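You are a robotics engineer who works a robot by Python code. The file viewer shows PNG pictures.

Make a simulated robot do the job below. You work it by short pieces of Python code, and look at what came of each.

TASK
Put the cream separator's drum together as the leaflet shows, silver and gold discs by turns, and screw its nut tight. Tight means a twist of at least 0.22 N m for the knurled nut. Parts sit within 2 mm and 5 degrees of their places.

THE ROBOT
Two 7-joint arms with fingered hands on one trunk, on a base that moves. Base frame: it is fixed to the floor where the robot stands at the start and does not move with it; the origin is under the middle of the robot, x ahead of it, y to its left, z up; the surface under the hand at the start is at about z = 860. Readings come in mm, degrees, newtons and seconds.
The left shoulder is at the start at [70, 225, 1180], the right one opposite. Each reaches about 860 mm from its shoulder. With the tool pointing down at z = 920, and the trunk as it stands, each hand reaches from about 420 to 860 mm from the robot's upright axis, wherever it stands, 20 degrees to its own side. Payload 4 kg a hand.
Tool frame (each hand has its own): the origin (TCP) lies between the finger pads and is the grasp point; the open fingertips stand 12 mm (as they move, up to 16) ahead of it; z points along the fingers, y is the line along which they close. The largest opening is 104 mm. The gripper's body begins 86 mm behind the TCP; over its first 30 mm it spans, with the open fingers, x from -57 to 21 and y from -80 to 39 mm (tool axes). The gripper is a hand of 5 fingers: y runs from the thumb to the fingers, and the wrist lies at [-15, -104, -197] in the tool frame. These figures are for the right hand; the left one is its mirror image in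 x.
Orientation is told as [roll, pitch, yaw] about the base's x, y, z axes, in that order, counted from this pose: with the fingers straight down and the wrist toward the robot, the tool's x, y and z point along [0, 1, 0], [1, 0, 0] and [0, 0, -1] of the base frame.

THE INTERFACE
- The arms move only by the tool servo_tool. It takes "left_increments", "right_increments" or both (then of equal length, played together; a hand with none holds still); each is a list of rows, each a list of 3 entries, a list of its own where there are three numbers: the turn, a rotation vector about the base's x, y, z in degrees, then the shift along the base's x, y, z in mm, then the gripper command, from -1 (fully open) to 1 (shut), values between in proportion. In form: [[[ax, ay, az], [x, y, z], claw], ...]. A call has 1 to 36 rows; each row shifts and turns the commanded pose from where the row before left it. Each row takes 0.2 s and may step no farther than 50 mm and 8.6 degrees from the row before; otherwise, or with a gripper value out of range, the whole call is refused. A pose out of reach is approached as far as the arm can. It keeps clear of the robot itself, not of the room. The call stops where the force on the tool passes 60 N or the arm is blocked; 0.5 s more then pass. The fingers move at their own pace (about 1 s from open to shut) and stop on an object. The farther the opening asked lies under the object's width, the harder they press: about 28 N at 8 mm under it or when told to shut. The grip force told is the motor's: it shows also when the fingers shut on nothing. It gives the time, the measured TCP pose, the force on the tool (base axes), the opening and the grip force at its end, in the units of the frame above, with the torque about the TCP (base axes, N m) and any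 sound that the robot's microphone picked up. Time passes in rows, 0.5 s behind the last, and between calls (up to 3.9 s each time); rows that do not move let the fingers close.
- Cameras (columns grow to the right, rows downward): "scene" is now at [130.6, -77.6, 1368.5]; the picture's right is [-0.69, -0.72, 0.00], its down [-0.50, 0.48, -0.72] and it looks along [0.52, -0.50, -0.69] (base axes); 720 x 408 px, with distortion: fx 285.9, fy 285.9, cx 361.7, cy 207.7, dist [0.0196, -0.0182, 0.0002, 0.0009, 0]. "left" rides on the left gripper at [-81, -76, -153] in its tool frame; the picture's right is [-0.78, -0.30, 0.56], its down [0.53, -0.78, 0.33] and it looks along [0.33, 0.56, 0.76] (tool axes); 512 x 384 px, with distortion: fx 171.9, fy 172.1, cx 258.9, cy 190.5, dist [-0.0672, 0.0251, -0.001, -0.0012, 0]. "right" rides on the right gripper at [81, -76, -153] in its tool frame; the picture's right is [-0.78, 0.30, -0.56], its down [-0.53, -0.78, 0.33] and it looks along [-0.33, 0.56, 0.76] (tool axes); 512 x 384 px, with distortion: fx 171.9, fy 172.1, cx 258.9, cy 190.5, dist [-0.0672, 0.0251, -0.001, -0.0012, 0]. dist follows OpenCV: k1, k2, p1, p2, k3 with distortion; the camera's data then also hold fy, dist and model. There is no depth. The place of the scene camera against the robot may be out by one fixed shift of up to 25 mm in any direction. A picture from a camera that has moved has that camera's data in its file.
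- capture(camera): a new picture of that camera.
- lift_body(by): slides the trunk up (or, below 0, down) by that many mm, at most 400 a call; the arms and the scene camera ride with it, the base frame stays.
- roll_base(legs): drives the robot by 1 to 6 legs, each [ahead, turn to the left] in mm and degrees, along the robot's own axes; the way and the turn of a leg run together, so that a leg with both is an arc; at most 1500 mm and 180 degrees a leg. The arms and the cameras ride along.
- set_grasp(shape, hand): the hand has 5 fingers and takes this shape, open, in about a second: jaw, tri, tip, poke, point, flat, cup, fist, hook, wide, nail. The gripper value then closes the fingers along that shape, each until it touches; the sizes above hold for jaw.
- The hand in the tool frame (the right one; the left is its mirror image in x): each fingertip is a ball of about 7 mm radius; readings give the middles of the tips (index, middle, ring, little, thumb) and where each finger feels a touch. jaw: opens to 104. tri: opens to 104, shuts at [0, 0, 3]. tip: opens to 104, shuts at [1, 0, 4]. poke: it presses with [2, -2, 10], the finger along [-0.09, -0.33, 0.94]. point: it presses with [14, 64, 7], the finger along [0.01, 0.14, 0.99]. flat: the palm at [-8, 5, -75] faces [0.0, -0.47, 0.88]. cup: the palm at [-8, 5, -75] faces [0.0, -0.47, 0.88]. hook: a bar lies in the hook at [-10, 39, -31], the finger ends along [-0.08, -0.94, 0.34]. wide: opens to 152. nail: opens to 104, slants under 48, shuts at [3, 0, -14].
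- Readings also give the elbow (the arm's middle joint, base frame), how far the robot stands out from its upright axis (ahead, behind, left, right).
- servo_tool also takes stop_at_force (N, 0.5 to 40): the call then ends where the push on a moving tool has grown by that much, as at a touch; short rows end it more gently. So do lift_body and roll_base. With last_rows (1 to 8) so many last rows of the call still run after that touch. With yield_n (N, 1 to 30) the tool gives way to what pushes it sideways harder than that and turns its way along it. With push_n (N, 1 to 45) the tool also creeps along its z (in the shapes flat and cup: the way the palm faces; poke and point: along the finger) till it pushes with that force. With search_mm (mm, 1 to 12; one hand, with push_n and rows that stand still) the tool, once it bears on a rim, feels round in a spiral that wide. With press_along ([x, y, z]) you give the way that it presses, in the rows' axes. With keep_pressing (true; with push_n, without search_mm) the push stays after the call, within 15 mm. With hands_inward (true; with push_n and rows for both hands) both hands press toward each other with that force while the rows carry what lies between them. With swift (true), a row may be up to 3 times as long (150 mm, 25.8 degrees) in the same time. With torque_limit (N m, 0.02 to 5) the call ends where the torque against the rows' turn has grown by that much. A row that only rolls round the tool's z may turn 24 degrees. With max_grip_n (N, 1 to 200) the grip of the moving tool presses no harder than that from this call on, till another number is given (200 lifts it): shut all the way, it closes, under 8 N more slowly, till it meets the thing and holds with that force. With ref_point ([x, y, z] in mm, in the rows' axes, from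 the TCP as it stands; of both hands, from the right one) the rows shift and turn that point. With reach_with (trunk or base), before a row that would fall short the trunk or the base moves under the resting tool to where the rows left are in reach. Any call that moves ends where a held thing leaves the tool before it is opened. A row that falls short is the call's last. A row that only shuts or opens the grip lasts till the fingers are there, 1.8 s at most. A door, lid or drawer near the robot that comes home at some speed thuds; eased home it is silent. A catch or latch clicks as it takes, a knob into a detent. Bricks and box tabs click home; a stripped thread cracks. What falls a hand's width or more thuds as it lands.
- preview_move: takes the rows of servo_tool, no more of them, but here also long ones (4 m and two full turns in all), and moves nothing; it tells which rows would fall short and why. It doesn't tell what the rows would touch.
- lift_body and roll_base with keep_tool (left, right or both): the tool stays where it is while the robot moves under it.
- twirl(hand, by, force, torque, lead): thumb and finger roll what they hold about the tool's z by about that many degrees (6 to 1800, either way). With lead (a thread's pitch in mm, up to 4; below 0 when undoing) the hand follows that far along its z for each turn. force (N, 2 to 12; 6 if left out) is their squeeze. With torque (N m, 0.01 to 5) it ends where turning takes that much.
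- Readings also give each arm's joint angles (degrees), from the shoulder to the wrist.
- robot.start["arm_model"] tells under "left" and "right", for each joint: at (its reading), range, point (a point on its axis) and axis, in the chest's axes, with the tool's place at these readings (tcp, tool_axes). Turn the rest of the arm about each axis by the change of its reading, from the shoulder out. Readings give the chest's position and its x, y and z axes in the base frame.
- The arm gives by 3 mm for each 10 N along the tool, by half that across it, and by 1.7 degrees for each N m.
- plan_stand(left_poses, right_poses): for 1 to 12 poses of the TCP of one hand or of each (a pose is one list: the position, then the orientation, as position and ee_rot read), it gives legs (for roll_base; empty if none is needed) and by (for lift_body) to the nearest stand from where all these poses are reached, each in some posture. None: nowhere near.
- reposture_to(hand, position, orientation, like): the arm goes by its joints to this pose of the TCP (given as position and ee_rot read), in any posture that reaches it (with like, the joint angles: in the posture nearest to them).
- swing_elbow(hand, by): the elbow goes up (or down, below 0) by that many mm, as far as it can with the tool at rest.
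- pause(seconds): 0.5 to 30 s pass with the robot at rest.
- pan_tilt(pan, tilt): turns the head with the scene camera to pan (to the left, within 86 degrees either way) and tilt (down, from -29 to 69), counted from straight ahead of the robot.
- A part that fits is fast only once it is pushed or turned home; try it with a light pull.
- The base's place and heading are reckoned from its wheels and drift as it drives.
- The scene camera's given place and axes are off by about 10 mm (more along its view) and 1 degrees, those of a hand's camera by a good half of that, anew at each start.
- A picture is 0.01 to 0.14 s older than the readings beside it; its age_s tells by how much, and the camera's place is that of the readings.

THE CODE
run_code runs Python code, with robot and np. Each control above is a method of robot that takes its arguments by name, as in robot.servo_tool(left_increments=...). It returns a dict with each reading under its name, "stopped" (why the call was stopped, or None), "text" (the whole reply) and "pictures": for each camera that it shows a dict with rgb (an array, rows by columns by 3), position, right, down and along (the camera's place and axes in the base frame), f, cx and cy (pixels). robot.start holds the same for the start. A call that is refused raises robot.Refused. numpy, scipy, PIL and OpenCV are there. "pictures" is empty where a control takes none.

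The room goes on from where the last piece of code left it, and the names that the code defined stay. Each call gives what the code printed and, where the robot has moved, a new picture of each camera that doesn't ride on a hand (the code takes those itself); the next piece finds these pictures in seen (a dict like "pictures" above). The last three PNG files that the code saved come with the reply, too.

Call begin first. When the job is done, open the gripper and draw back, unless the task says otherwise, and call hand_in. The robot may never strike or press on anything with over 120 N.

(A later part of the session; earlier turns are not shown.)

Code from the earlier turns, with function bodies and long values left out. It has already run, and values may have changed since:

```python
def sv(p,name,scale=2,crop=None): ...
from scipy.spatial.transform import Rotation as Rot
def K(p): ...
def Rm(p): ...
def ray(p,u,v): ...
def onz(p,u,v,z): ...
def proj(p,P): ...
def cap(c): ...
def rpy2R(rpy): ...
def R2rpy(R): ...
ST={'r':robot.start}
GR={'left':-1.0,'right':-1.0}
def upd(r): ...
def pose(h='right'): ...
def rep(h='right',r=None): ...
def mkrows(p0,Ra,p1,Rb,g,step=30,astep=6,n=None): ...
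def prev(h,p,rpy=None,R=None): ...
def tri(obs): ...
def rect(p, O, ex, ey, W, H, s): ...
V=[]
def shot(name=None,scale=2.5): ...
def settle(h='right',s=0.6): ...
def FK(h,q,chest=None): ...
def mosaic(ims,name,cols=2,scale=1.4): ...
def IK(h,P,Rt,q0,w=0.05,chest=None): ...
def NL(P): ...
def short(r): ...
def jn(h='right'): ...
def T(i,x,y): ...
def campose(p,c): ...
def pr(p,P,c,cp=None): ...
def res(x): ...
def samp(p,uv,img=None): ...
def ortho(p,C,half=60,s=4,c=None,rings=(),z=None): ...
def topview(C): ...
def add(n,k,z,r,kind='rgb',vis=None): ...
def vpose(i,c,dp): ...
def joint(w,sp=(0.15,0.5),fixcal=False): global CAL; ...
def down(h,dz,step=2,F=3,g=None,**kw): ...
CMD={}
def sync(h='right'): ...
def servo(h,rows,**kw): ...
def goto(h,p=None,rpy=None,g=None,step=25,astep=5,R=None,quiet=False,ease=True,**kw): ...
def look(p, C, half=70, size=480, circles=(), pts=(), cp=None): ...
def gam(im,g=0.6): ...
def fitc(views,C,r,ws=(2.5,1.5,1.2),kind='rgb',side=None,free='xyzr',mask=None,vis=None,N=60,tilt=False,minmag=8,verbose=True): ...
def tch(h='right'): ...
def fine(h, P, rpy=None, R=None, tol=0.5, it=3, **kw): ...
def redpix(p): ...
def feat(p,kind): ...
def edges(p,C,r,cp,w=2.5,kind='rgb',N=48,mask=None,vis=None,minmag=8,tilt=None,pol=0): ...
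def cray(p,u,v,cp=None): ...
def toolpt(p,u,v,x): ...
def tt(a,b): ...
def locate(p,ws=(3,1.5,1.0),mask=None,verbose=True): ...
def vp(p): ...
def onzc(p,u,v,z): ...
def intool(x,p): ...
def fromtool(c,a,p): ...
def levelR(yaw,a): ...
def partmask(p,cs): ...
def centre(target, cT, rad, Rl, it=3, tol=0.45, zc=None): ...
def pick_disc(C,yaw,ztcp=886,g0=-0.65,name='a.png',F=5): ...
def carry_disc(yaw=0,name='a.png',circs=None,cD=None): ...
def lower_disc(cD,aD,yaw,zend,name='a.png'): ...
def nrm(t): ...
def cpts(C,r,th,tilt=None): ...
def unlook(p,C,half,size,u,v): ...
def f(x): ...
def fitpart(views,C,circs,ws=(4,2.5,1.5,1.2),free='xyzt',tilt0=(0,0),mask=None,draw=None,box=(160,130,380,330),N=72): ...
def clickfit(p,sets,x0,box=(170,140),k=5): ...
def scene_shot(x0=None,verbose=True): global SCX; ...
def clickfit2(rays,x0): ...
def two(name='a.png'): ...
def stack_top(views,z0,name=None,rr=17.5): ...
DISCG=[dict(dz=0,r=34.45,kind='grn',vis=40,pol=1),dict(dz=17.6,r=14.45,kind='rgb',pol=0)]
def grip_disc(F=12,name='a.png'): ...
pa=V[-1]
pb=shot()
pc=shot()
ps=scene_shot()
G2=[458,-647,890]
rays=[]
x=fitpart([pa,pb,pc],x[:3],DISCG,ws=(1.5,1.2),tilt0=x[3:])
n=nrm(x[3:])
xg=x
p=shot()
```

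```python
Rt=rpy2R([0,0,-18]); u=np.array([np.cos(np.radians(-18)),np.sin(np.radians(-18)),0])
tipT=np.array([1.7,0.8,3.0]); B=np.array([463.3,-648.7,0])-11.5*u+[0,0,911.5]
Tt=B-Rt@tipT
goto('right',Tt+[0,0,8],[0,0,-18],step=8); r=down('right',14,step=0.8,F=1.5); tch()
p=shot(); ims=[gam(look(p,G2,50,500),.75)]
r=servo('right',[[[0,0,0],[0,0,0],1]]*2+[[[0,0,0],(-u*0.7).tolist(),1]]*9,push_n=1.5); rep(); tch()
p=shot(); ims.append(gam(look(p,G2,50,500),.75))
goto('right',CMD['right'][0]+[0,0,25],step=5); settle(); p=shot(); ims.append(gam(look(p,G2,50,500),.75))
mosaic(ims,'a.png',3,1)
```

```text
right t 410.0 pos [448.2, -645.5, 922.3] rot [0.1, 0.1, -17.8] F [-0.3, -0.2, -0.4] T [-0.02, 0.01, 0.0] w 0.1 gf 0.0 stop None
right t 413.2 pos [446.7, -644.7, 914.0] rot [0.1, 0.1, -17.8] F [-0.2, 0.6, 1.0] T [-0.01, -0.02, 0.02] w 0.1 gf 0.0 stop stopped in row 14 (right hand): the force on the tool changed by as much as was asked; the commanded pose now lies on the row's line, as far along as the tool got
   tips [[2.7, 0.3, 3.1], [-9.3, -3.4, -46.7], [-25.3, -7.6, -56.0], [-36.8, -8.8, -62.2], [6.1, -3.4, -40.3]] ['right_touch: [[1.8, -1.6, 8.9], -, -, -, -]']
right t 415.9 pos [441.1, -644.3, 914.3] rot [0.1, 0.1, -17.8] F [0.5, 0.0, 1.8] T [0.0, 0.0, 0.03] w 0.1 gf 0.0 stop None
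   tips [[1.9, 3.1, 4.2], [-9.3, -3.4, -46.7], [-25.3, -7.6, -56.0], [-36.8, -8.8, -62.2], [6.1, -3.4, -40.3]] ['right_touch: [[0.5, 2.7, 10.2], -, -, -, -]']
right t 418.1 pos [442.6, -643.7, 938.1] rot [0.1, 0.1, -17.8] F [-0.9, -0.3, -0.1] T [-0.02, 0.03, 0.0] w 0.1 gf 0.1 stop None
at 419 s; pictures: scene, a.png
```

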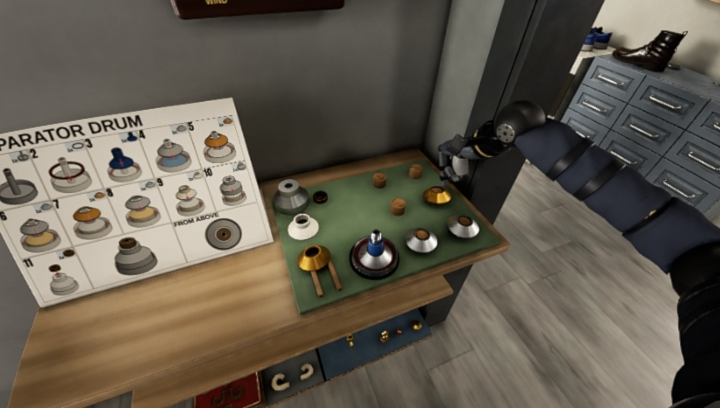

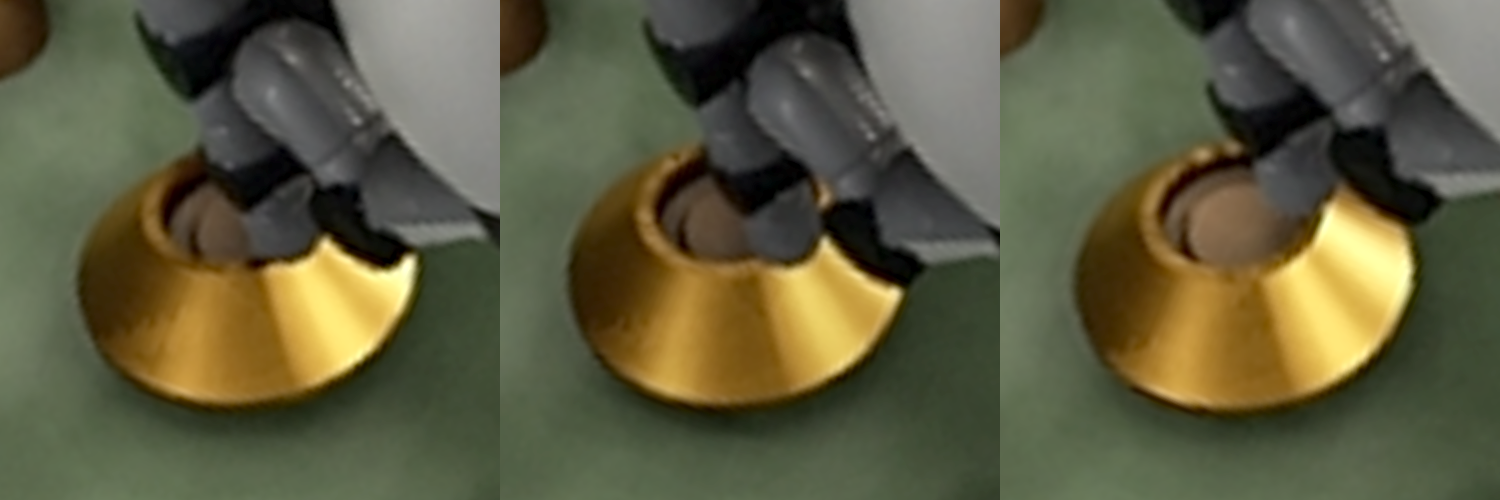

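```python
pa=V[-1]; locate(pa)
goto('right',[470,-680,945],[0,0,-35],step=15); settle(); pb=shot(); locate(pb); ps=scene_shot()
x=fitpart([pa,ps,pb],xg[:3]+[0,0,1.5],DISCG,ws=(3,2,1.5,1.2),tilt0=xg[3:]*0.6,draw='a.png',box=(150,160,330,340)); n=nrm(x[3:])
print(x[:3],'hole',(x[:3]+17.6*n).round(1).tolist(),'tilt',np.degrees(np.arccos(n[2])),'az',np.degrees(np.arctan2(n[1],n[0])))
```

```text
locate [ 0.04 -0.08 -0.12 -0.49 -0.81 -0.87] n 141 med 0.21
right t 420.9 pos [471.5, -679.3, 945.9] rot [-0.1, 0.0, -35.2] F [0.5, 0.3, -0.4] T [0.04, -0.03, -0.01] w 0.1 gf 0.0 stop None
locate [-0.02 -0.01 -0.04 -0.64  0.08 -0.13] n 48 med 0.24
scene [-1.4  0.4 -0.1  6.8 -8.6 -5.2] 318 0.21
part [ 458.8 -646.6  883.6] rel axis [  29.7 -241.1] tilt [-8.6  3.5] n 297 med 0.18
[ 458.84671339 -646.58070456  883.57784174] hole [461.5, -647.6, 900.9] tilt 9.254670542238268 az -21.720434592516042
at 422 s; pictures: scene, a.png
```

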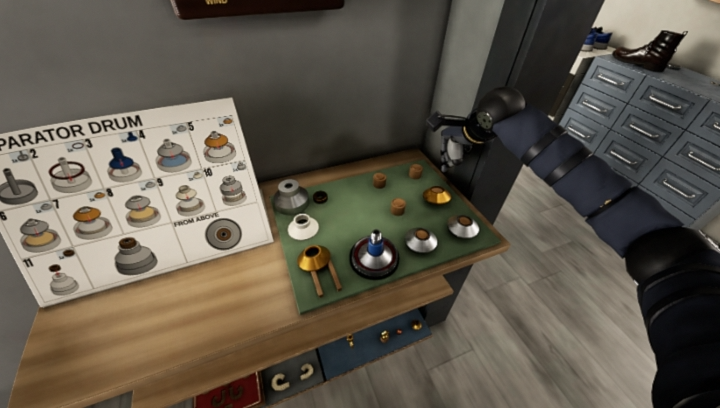

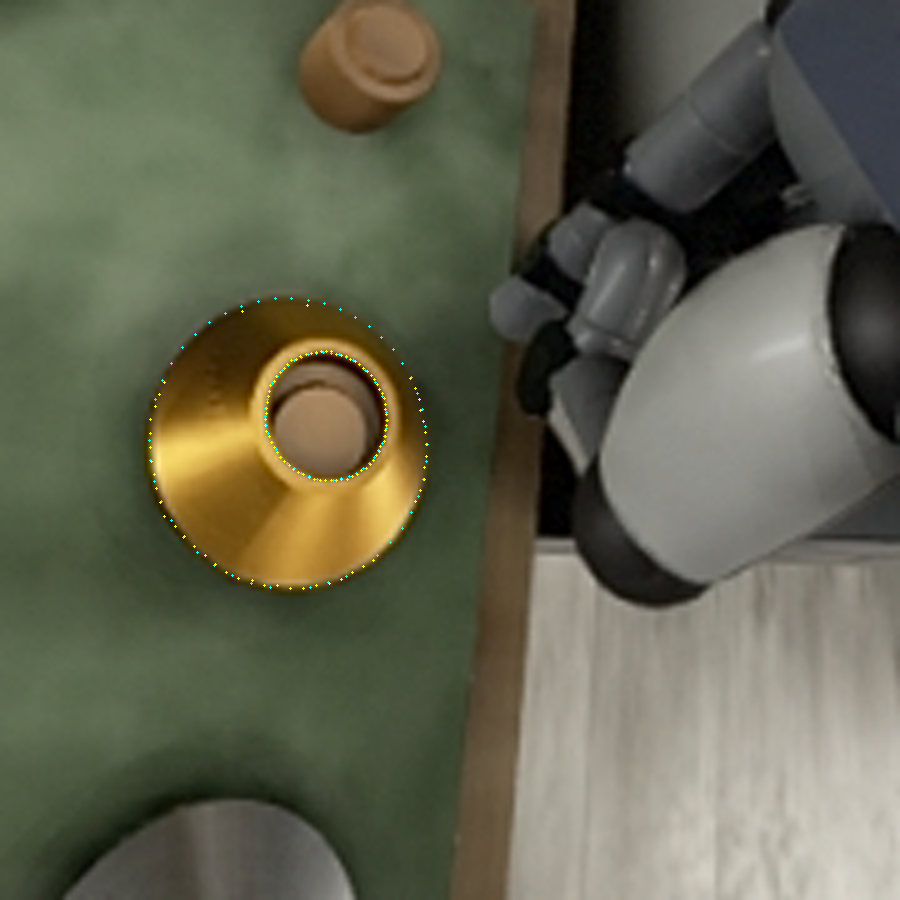

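```python
xg=x; u=np.array([np.cos(np.radians(-22)),np.sin(np.radians(-22)),0]); Rt=rpy2R([0,0,-22])
tipT=np.array(ST['r']['right_fingertips'][0]); print(tipT)
B=np.array([461.5,-647.6,0])-7.5*u+[0,0,910]
Tt=B-Rt@tipT
goto('right',Tt+[0,0,22],[0,0,-22],step=10); goto('right',Tt+[0,0,6],step=5); r=down('right',14,step=0.8,F=1.5); tch()
p=shot(); ims=[gam(look(p,G2,50,500),.75)]
r=servo('right',[[[0,0,0],(-u*0.8).tolist(),1]]*12,push_n=1); rep(); tch()
p=shot(); ims.append(gam(look(p,G2,50,500),.75))
goto('right',CMD['right'][0]+[0,0,25],step=5); settle(); pa=shot(); locate(pa); ims.append(gam(look(pa,G2,50,500),.75))
mosaic(ims,'a.png',3,1)
goto('right',[470,-680,945],[0,0,-35],step=15); settle(); pb=shot(); locate(pb); ps=scene_shot()
x=fitpart([pa,ps,pb],[456.5,-645.7,883.7],DISCG,ws=(4,2,1.5,1.2),draw='b.png',box=(150,160,330,340)); n=nrm(x[3:])
print(x[:3],'hole',(x[:3]+17.6*n).round(1).tolist(),'tilt',np.degrees(np.arccos(n[2])),'az',np.degrees(np.arctan2(n[1],n[0])))
```

```text
[3.4 0.2 2.4]
right t 423.5 pos [453.1, -647.7, 935.3] rot [0.1, 0.2, -22.0] F [0.1, 0.0, -0.4] T [0.0, -0.02, 0.0] w 0.1 gf 0.1 stop None
right t 424.6 pos [454.4, -647.2, 918.2] rot [0.0, 0.3, -22.0] F [-0.3, 0.4, -0.3] T [0.01, 0.0, -0.02] w 0.1 gf 0.2 stop None
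right t 427.1 pos [454.6, -646.5, 911.7] rot [0.1, 0.3, -22.0] F [0.4, 0.6, -0.2] T [0.04, 0.01, 0.0] w 0.1 gf 0.1 stop stopped in row 10 (right hand): the force on the tool changed by as much as was asked; the commanded pose now lies on the row's line, as far along as the tool got
   tips [[2.9, -1.1, 1.6], [-9.3, -3.4, -46.7], [-25.3, -7.6, -56.0], [-36.8, -8.8, -62.2], [6.1, -3.4, -40.3]] []
right t 430.0 pos [444.6, -644.4, 912.3] rot [0.1, 0.1, -22.0] F [-0.5, -0.6, 2.4] T [-0.01, 0.03, 0.01] w 0.1 gf 0.1 stop None
   tips [[1.4, 0.7, 2.8], [-9.3, -3.4, -46.7], [-25.3, -7.6, -56.0], [-36.8, -8.8, -62.2], [6.1, -3.4, -40.3]] ['right_touch: [[4.6, 3.2, 11.0], -, -, -, -]']
right t 432.2 pos [446.1, -643.1, 936.5] rot [0.1, 0.3, -22.0] F [0.0, 0.5, -0.4] T [-0.01, -0.01, 0.0] w 0.1 gf 0.0 stop None
locate [ 0.05 -0.04 -0.14 -0.26 -1.25  0.35] n 138 med 0.2
right t 434.5 pos [471.7, -681.0, 943.9] rot [-0.2, 0.2, -34.8] F [-0.8, -0.2, 0.2] T [0.02, 0.01, -0.01] w 0.1 gf 0.0 stop None
locate [-0.   -0.04 -0.02  0.89  0.31 -0.16] n 48 med 0.16
scene [-1.4  0.4 -0.1  6.8 -8.4 -6. ] 315 0.22
part [ 458.2 -646.7  883.5] rel axis [  29.  -241.2] tilt [-4.5  1.5] n 323 med 0.18
[ 458.21247204 -646.66304778  883.46260779] hole [459.6, -647.1, 901.0] tilt 4.747698492800108 az -18.412344304210098
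at 435 s; pictures: scene, a.png, b.png
```

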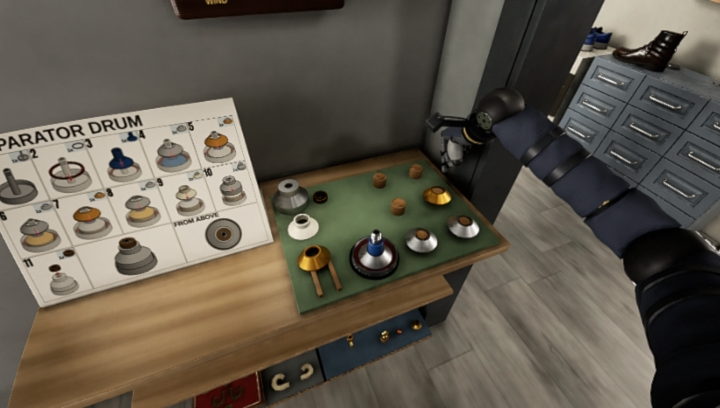

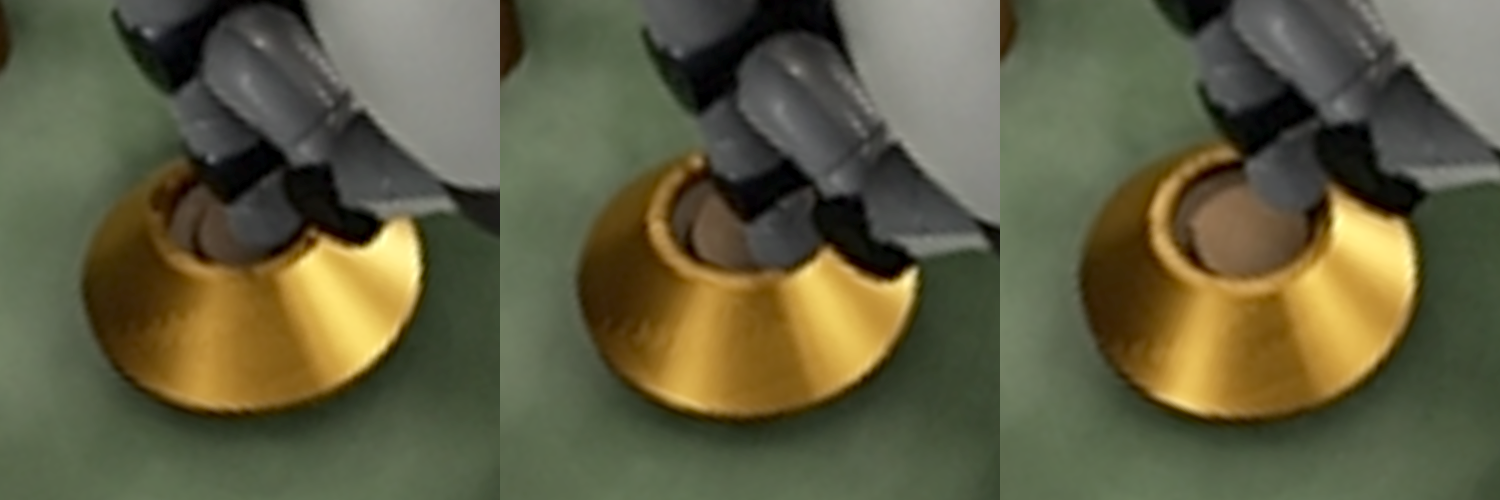

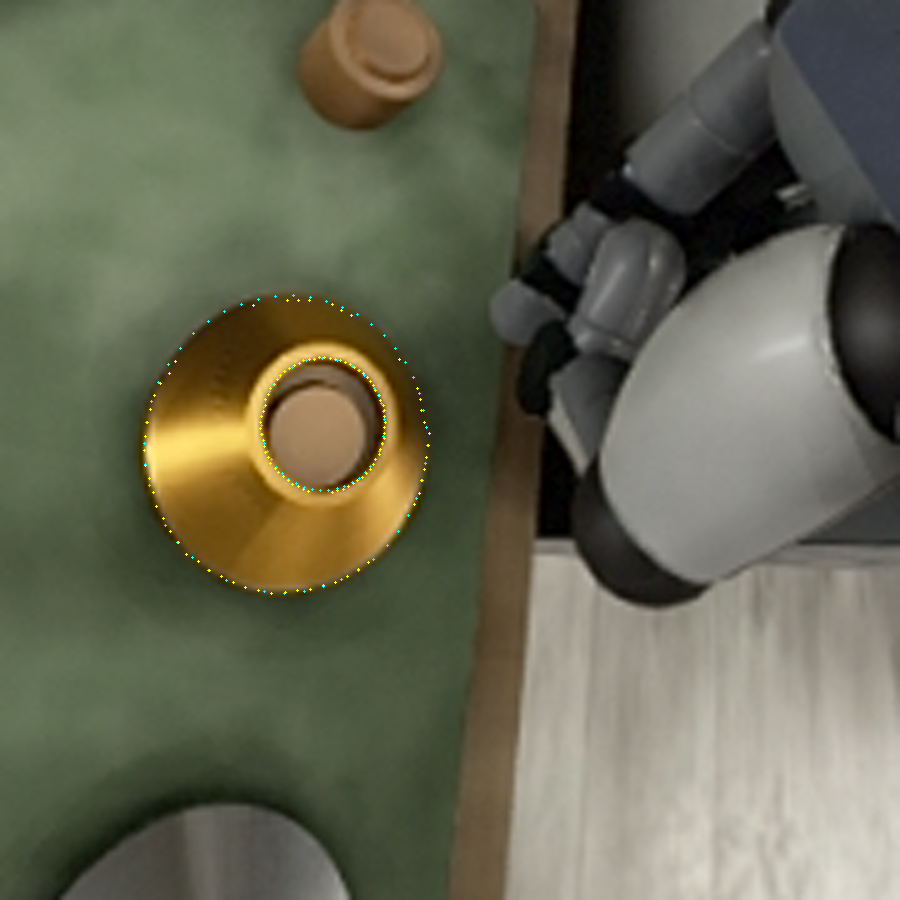

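```python
xg=x
def tiltR(yaw,n):
    R=rpy2R([0,0,yaw]); v=np.cross([0,0,1.],n); s=np.linalg.norm(v)
    return R if s<1e-6 else Rot.from_rotvec(v/s*np.arcsin(s)).as_matrix()@R
def disc_rel(x,draw=None,circs=None):
    # where the known disc is in the tool frame, from the picture (height from the readings)
    settle(); p=shot(); p.pop('cp',None)
    y=fitpart([p],x[:3],circs or DISCG,ws=(3,1.5,1.2),tilt0=x[3:],free='xy',draw=draw,box=(180,130,360,310))
    c,a=intool(y,p); t=np.array(ST['r']['right_fingertips'])
    gapF=min(np.hypot(*(t[i,:2]-c[:2])) for i in (0,1))-39.7; gapT=np.hypot(*(t[4,:2]-c[:2]))-39.0
    print('disc in tool',c.round(1),'gaps fingers %.1f thumb %.1f'%(gapF,gapT),'w',ST['r']['right_gripper_width']); return c,gapF,gapT
def approach_disc(x,yaw,zt=4.2):
    R=tiltR(yaw,nrm(x[3:])); Tt=x[:3]-R@np.array([-0.3,-0.3,zt])
    goto('right',Tt+[0,0,35],R=R,g=-0.6,step=15,quiet=True); goto('right',Tt+[0,0,7],step=6,stop_at_force=3,quiet=True)
    goto('right',Tt,step=2,stop_at_force=2.5)
    return disc_rel(x)
r=upd(robot.set_grasp(shape='tri',hand='right')); GR['right']=-1
c,gF,gT=approach_disc(xg,-25)
r=servo('right',[[[0,0,0],[0,0,0],-0.36]]*2); c,gF,gT=disc_rel(xg,'a.png'); tch()
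```

```text
right t 441.3 pos [460.0, -644.8, 888.2] rot [-0.5, 4.4, -25.3] F [0.8, -0.3, 2.4] T [-0.05, -0.07, -0.04] w 84.5 gf 0.1 stop None
part [ 458.5 -646.   883.5] rel axis [  29.3 -240.5] tilt [-4.5  1.5] n 75 med 0.2
disc in tool [-1.7 -0.4  4.7] gaps fingers 10.3 thumb 9.5 w 84.5
part [ 459.  -648.1  883.5] rel axis [  29.8 -242.6] tilt [-4.5  1.5] n 62 med 0.29
disc in tool [-3.6  1.3  4.2] gaps fingers 2.3 thumb 6.2 w 72.9
   tips [[7.8, 42.3, 3.2], [-9.7, 42.9, 4.3], [-25.2, -6.4, -54.6], [-36.1, -8.7, -62.7], [-0.2, -43.8, 2.9]] ['right_mean force: [0.02, 0.73, 1.18]', 'right_touch: [[13.0, 44.9, 12.2], [-10.8, 42.8, 12.0], -, -, -]']
at 444 s; pictures: scene, a.png
```

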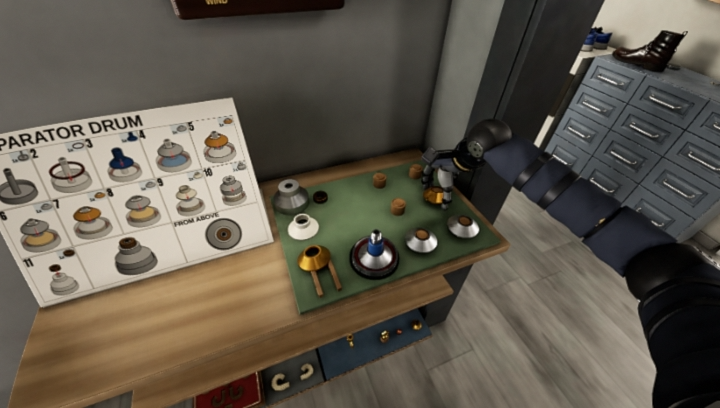

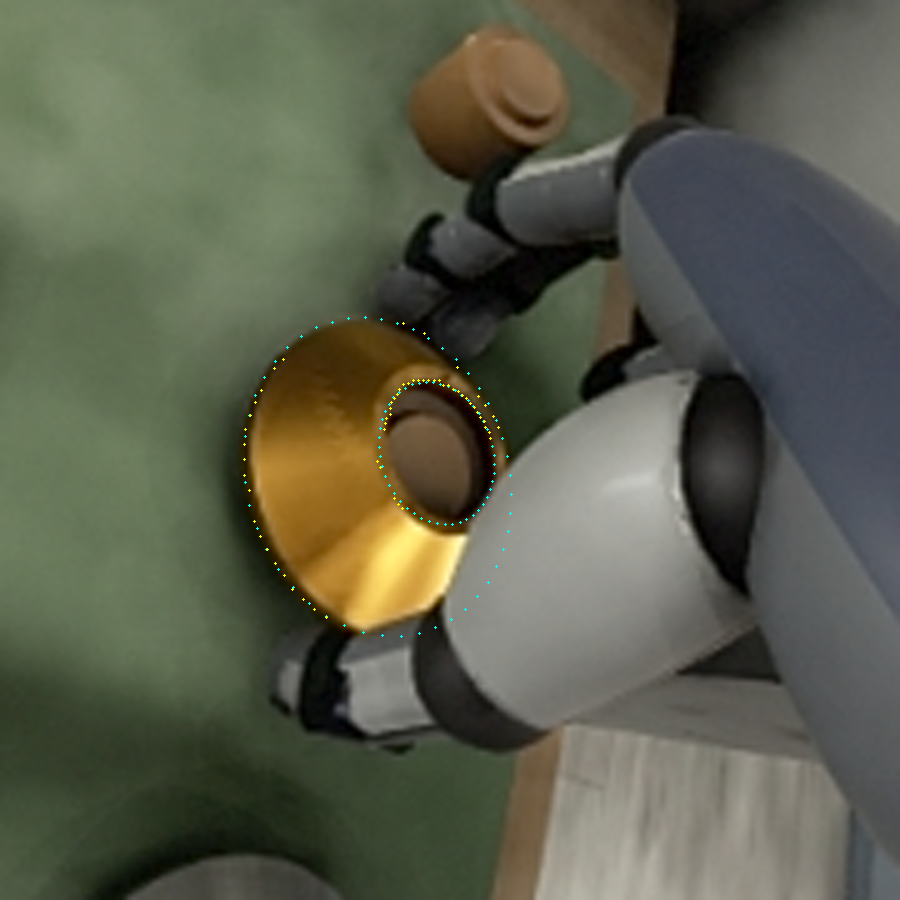

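```python
GOLD=[dict(dz=-1,r=34.45,kind='red',vis=40,pol=-1),dict(dz=17.6,r=14.45,kind='rgb',pol=0)]
pa_,pb_=V[-4],V[-3]
x=fitpart([pa_,pb_],xg[:3],GOLD,ws=(2,1.5,1.2),tilt0=xg[3:]); xg=x
p=V[-1]
y=fitpart([p],xg[:3],GOLD,ws=(3,2,1.2),tilt0=xg[3:],free='xyt',draw='a.png',box=(180,130,360,310)); print(intool(y,p))
y=fitpart([p],xg[:3],GOLD,ws=(3,2,1.2),tilt0=xg[3:],free='xyzt'); print(intool(y,p))
```

```text
part [ 457.9 -646.2  884.9] rel axis [  28.7 -240.7] tilt [-4.4  0.8] n 247 med 0.17
part [ 458.5 -648.   884.9] rel axis [  29.3 -242.5] tilt [-5.9  0.9] n 73 med 0.25
(array([-3.7696528 ,  0.68274457,  2.77678829]), array([ 0.02238625,  0.01994509, -0.99955042]))
part [ 459.5 -649.7  881.6] rel axis [  30.3 -244.2] tilt [-5.5 -1.3] n 79 med 0.16
(array([-4.83018569,  2.52335426,  5.92823559]), array([ 0.05431352, -0.00315822, -0.99851894]))
at 444 s; pictures: a.png
```

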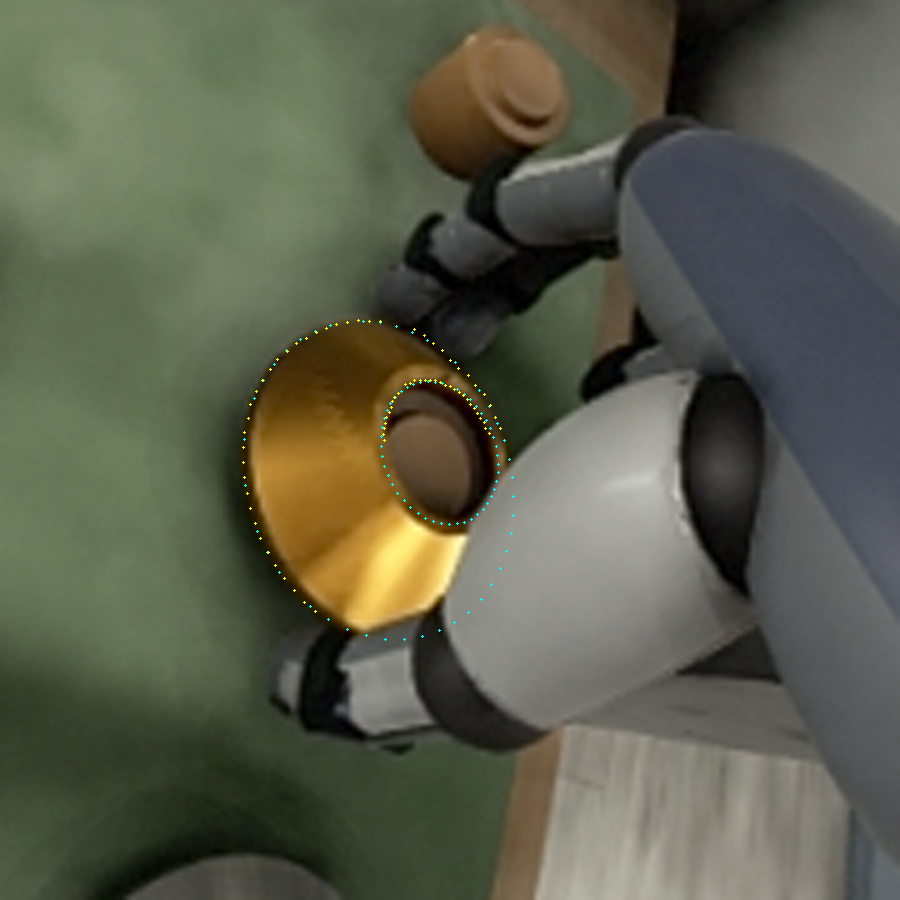

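```python
R=CMD['right'][1]
servo('right',[[[0,0,0],(R@np.array([-1.4,0.4,0])+[0,0,0.4]).tolist(),GR['right']]]*2)
r=servo('right',[[[0,0,0],[0,0,0],-0.29]]*2); c,gF,gT=disc_rel(xg,'a.png',GOLD); tch(); rep()
```

```text
part [ 459.2 -647.4  884.9] rel axis [  30.  -241.9] tilt [-4.4  0.8] n 47 med 0.3
disc in tool [ 0.2 -0.2  2.4] gaps fingers 1.4 thumb 2.4 w 69.2
   tips [[7.6, 40.3, 3.7], [-9.1, 40.7, 3.8], [-24.8, -6.4, -56.1], [-35.9, -7.8, -62.3], [0.0, -41.6, 3.2]] ['right_mean force: [0.02, 0.21, -0.13]']
right t 446.8 pos [459.4, -647.7, 887.3] rot [-0.5, 4.6, -25.3] F [-0.2, 0.6, -0.7] T [0.0, -0.01, -0.03] w 69.2 gf 0.1 stop None
at 447 s; pictures: scene, a.png
```

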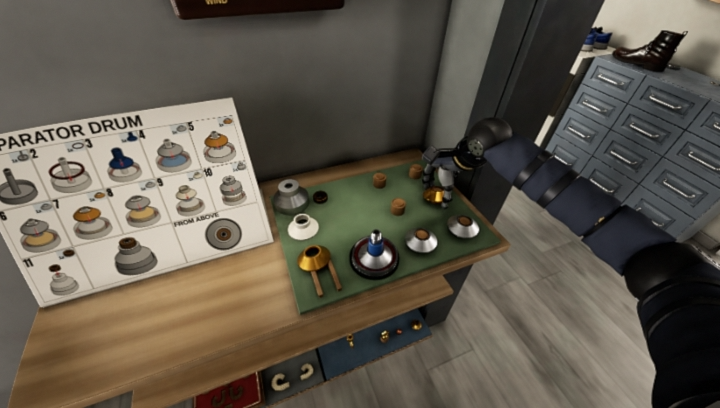

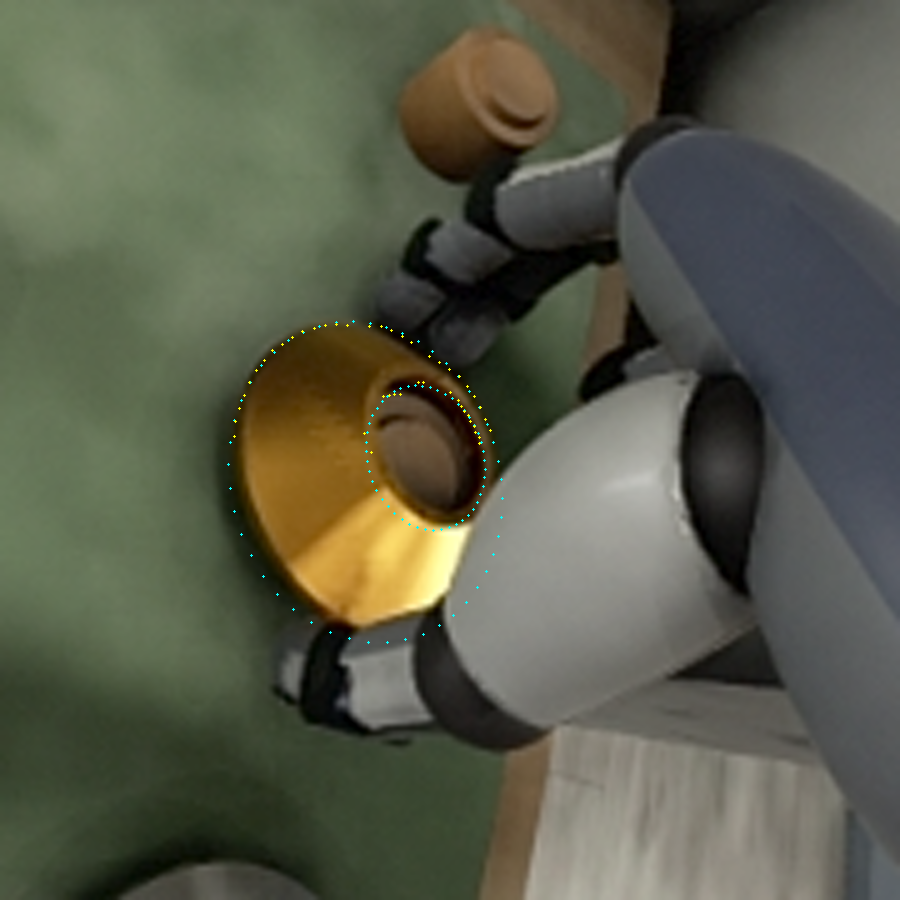

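```python
p=V[-1]; y=fitpart([p],xg[:3]+[1,-1,-0.5],GOLD,ws=(4,3,2,1.2),tilt0=xg[3:]*2,free='xyt'); print(intool(y,p))
servo('right',[[[0,0,0],(R@np.array([0,0.9,0])+[0,0,0.25]).tolist(),GR['right']]]*3); settle(); rep(); tch()
p=shot(); y=fitpart([p],xg[:3]+[0,0,-0.5],GOLD,ws=(4,3,2,1.2),tilt0=xg[3:],free='xyt',draw='a.png',box=(180,130,360,310)); print(intool(y,p))
```

```text
part [ 459.3 -647.1  884.4] rel axis [  30.1 -241.6] tilt [-8.4  6.2] n 63 med 0.16
(array([ 0.50116645, -0.12936634,  2.91180516]), array([-0.04305096,  0.09708533, -0.99434453]))
right t 448.3 pos [462.1, -648.9, 888.2] rot [-0.5, 4.6, -25.3] F [0.3, -0.2, -0.4] T [0.0, -0.04, -0.02] w 69.2 gf 0.1 stop None
   tips [[7.6, 40.3, 3.7], [-9.1, 40.7, 3.8], [-24.8, -6.4, -56.1], [-35.9, -7.8, -62.3], [0.0, -41.6, 3.2]] ['right_mean force: [-0.07, 0.33, 0.34]']
part [ 458.7 -644.2  884.4] rel axis [  29.5 -238.7] tilt [8.2 6.1] n 44 med 0.33
(array([ 2.81278742, -4.78919897,  4.16951022]), array([-0.16417844, -0.16187537, -0.97305797]))
at 448 s; pictures: scene, a.png
```

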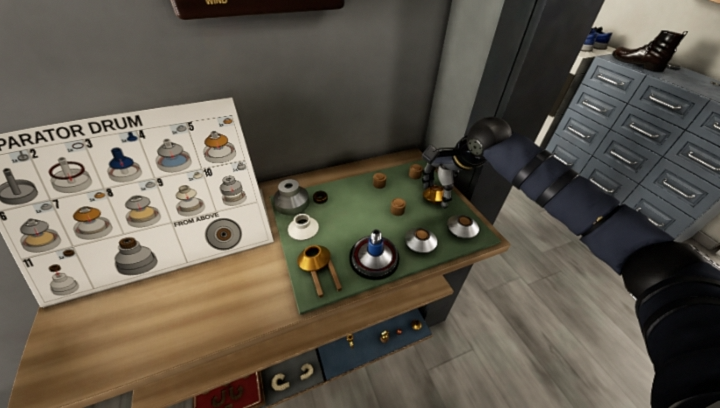

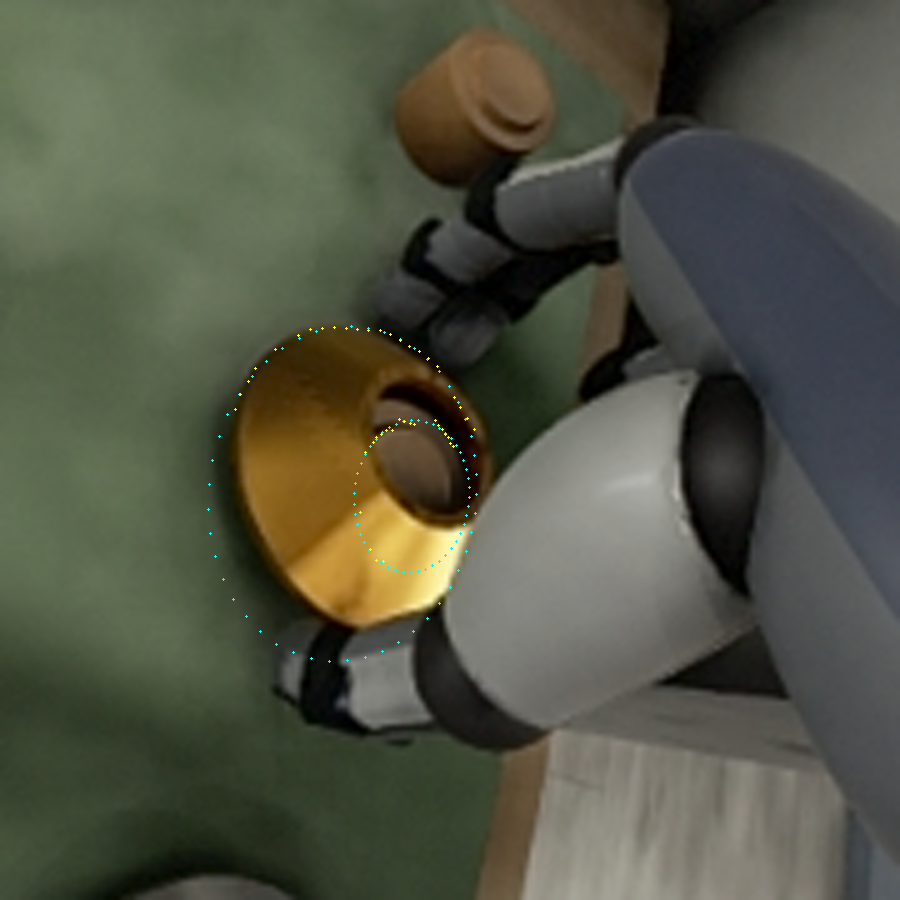

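```python
r=servo('right',[[[0,0,0],[0,0,0],-0.6]]*2)
goto('right',CMD['right'][0]+[0,0,45],[0,0,-22],step=8,stop_at_force=3); settle(); pa=shot(); locate(pa)
goto('right',[470,-680,945],[0,0,-35],step=15,g=-0.2); settle(); pb=shot(); locate(pb); ps=scene_shot()
GOLD=[dict(dz=-1,r=34.45,kind='red',vis=40,pol=-1,mm=15),dict(dz=17.6,r=14.45,kind='rgb',pol=0)]
x=fitpart([pa,ps,pb],[459.6,-647.6,884],GOLD[:1],ws=(4,2,1.5),tilt0=(-0.2,0.06))
x=fitpart([pa,ps,pb],x[:3],GOLD,ws=(1.5,1.2),tilt0=x[3:],draw='a.png',box=(150,160,330,340)); n=nrm(x[3:])
print(x[:3],'hole',(x[:3]+17.6*n).round(1).tolist(),'tilt',np.degrees(np.arccos(n[2])),'az',np.degrees(np.arctan2(n[1],n[0])))
```

```text
right t 451.8 pos [461.7, -649.4, 932.3] rot [-0.2, -0.1, -21.9] F [-0.3, -0.1, -0.1] T [-0.02, -0.02, 0.01] w 86.1 gf 0.0 stop None
locate [-0.06 -0.09 -0.11  0.54 -0.83 -0.86] n 116 med 0.18
right t 454.2 pos [471.3, -679.4, 944.2] rot [0.0, -0.1, -35.2] F [-0.4, -0.2, 0.0] T [0.01, 0.01, 0.01] w 62.2 gf 0.1 stop None
locate [-0.02 -0.03 -0.06  0.87  0.06  0.07] n 50 med 0.22
scene [-1.4  0.4 -0.1  6.7 -8.5 -5.6] 311 0.22
part [ 460.1 -648.   885. ] rel axis [  30.9 -242.5] tilt [-14.4   9.1] n 168 med 0.25
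part [ 460.5 -648.3  883.2] rel axis [  31.3 -242.8] tilt [-14.3   9.4] n 298 med 0.29
[ 460.46203012 -648.30262158  883.17997574] hole [464.8, -651.1, 900.0] tilt 16.968533067437786 az -33.0299227846138
at 455 s; pictures: scene, a.png
```

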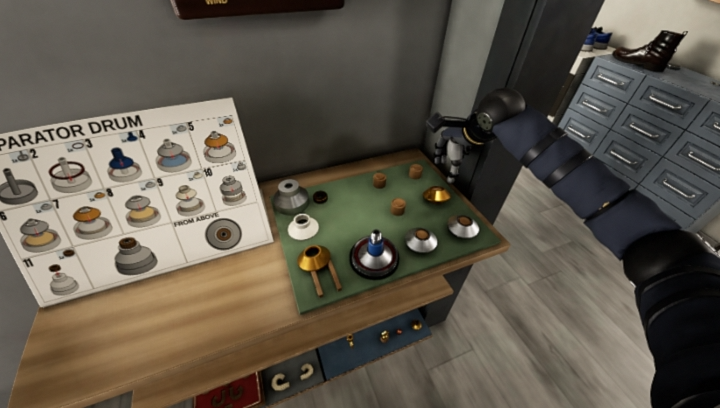

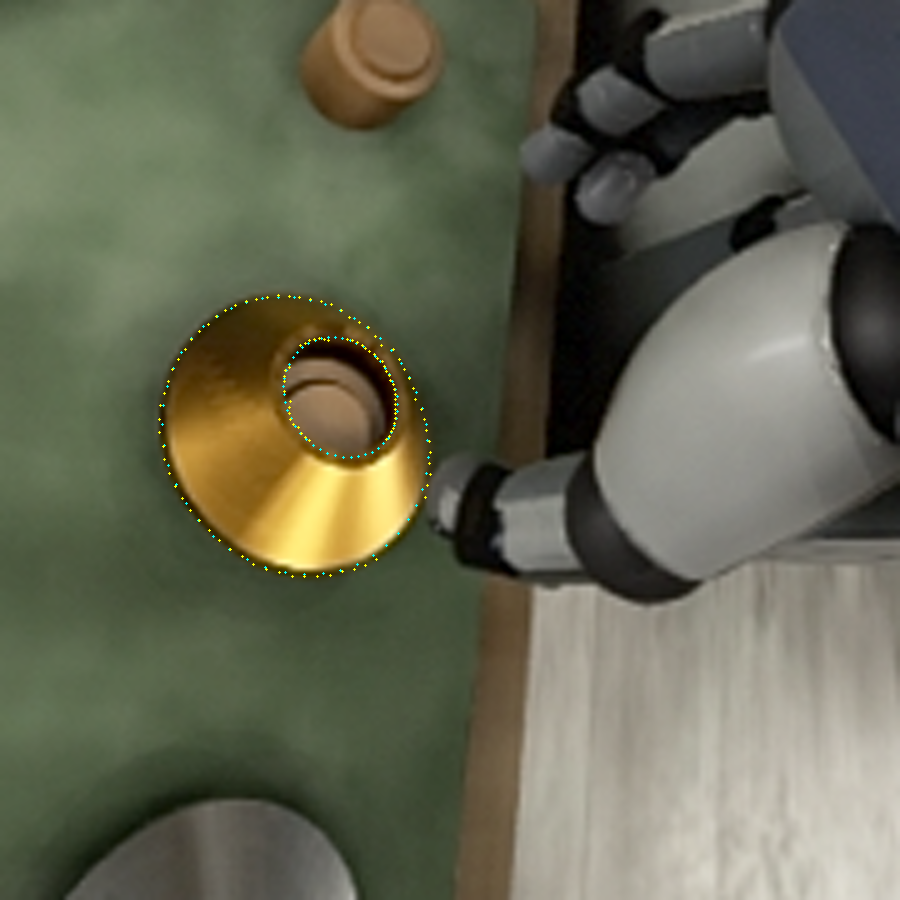

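```python
PG=np.array([456.7,-645.7,0]); az=-33; u=np.array([np.cos(np.radians(az)),np.sin(np.radians(az)),0]); Rt=rpy2R([0,0,az])
t=np.array(ST['r']['right_fingertips']); fT=(t[0]+t[1])/2; print(t[:2],fT)
def fpos(uu,z): return PG+uu*u+[0,0,z]-Rt@fT
goto('right',fpos(37,925),[0,0,az],step=12); goto('right',fpos(37,898),step=5,stop_at_force=3)
p=shot(); ims=[gam(look(p,G2,55,500),.75)]
goto('right',fpos(30.6,898.3),step=1.2,ease=False,stop_at_force=3); goto('right',fpos(25.5,902.3),step=0.8,ease=False,stop_at_force=3); tch()
p=shot(); ims.append(gam(look(p,G2,55,500),.75))
goto('right',fpos(21.8,905),step=0.8,ease=False,stop_at_force=3); tch()
p=shot(); ims.append(gam(look(p,G2,55,500),.75)); mosaic(ims,'a.png',3,1)
```

```text
[[ 8.1 38.   5. ]
 [-9.1 38.4  4.6]] [-0.5 38.2  4.8]
right t 456.8 pos [456.6, -644.3, 928.8] rot [-0.3, -0.1, -33.3] F [0.2, -0.5, 0.5] T [0.01, -0.01, -0.01] w 62.2 gf 0.0 stop None
right t 459.3 pos [457.6, -643.8, 902.2] rot [-0.2, 0.0, -33.3] F [0.2, -0.1, 0.2] T [-0.02, -0.01, -0.02] w 62.2 gf 0.0 stop None
right t 460.9 pos [452.7, -639.8, 901.9] rot [-0.2, 0.0, -33.3] F [0.5, 0.0, -0.1] T [-0.01, -0.02, 0.0] w 62.1 gf 0.0 stop None
right t 462.9 pos [446.9, -637.3, 905.5] rot [-0.2, -0.1, -33.3] F [0.1, 0.1, 0.3] T [0.01, -0.02, 0.02] w 62.3 gf 0.0 stop None
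   tips [[9.4, 39.0, 4.0], [-9.1, 38.4, 4.6], [-25.2, -7.4, -55.1], [-37.0, -8.0, -61.6], [0.5, -39.1, 3.2]] []
right t 464.6 pos [444.2, -636.7, 908.8] rot [-0.2, -0.1, -33.3] F [0.3, 0.5, -0.1] T [0.02, -0.02, -0.01] w 62.4 gf 0.0 stop None
   tips [[8.0, 38.5, 3.9], [-9.2, 39.1, 3.8], [-25.2, -7.4, -55.1], [-37.0, -8.0, -61.6], [0.5, -39.1, 3.2]] ['right_touch: [-, [-4.6, 37.8, 12.3], -, -, -]']
at 465 s; pictures: scene, a.png
```

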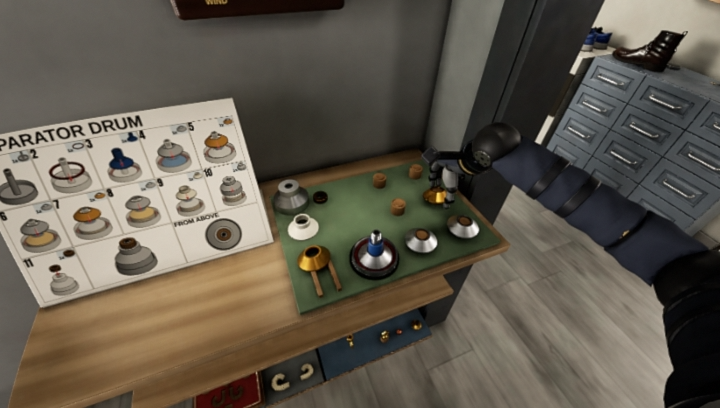

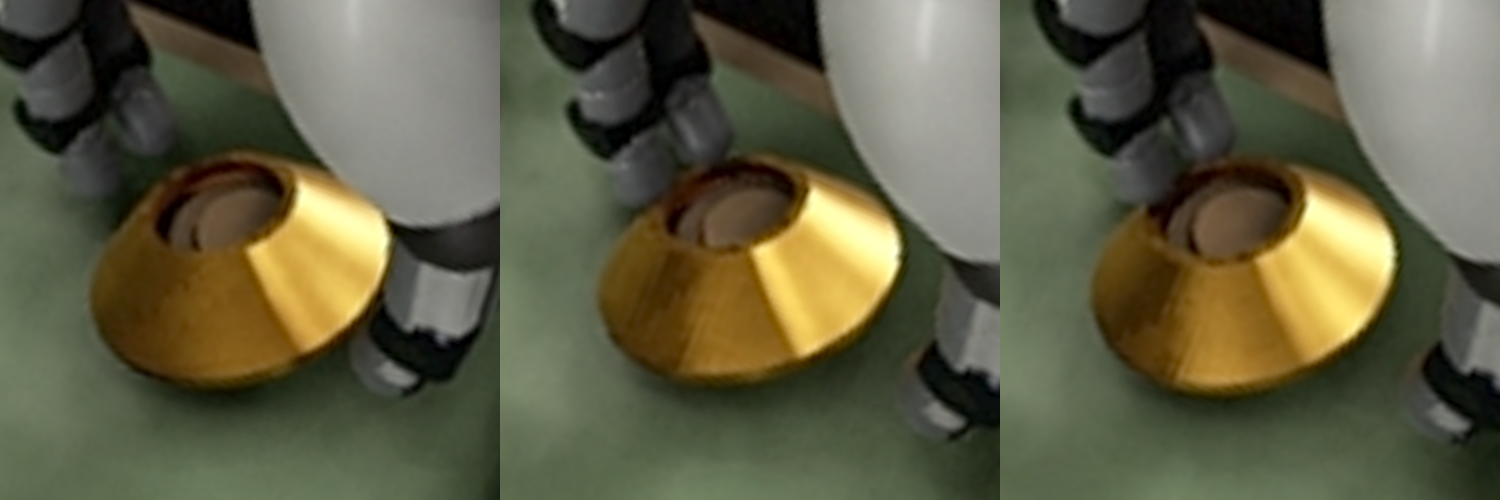

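```python
goto('right',CMD['right'][0]+[0,0,20],step=5); goto('right',[*(PG[:2]+5*u[:2]),928],step=8,g=0.32); settle(); pa=shot(); locate(pa); ps=scene_shot()
x=fitpart([ps,pa],[459.6,-647.6,884],GOLD[:1],ws=(4,2,1.5),tilt0=(-0.2,0.1),mask=None)
x=fitpart([ps,pa],x[:3],GOLD,ws=(1.5,1.2),tilt0=x[3:],draw='a.png',box=(170,140,350,320)); n=nrm(x[3:]); hole=x[:3]+17.6*n
print(x[:3],'hole',(hole-PG).round(1).tolist(),'tilt',np.degrees(np.arccos(n[2])),'az',np.degrees(np.arctan2(n[1],n[0]))); tch()
```

```text
right t 466.7 pos [442.2, -636.5, 929.8] rot [-0.2, 0.0, -33.3] F [-0.5, -0.1, -0.4] T [-0.02, -0.01, 0.01] w 62.1 gf 0.0 stop None
right t 468.4 pos [463.3, -649.4, 927.3] rot [-0.2, 0.0, -33.3] F [0.0, -0.1, -0.1] T [-0.01, 0.01, -0.01] w 35.3 gf 0.0 stop None
locate [ 0.   -0.09 -0.11  0.38  0.64  0.04] n 94 med 0.18
scene [-1.4  0.4 -0.2  7.3 -8.8 -5.3] 315 0.21
part [ 458.4 -647.   885.3] rel axis [  29.2 -241.5] tilt [-8.6  2.8] n 103 med 0.23
part [ 458.8 -647.2  883.9] rel axis [  29.6 -241.7] tilt [-10.3   3.9] n 205 med 0.21
[ 458.8141416  -647.24953934  883.86703898] hole [5.2, -2.7, 901.1] tilt 10.940320409204746 az -20.67872227404995
   tips [[7.9, 23.3, 4.1], [-9.4, 25.0, 3.6], [-25.2, -7.4, -55.1], [-36.4, -8.2, -62.2], [0.7, -25.7, 2.9]] ['right_mean force: [-0.13, -0.13, -0.01]']
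at 469 s; pictures: scene, a.png
```

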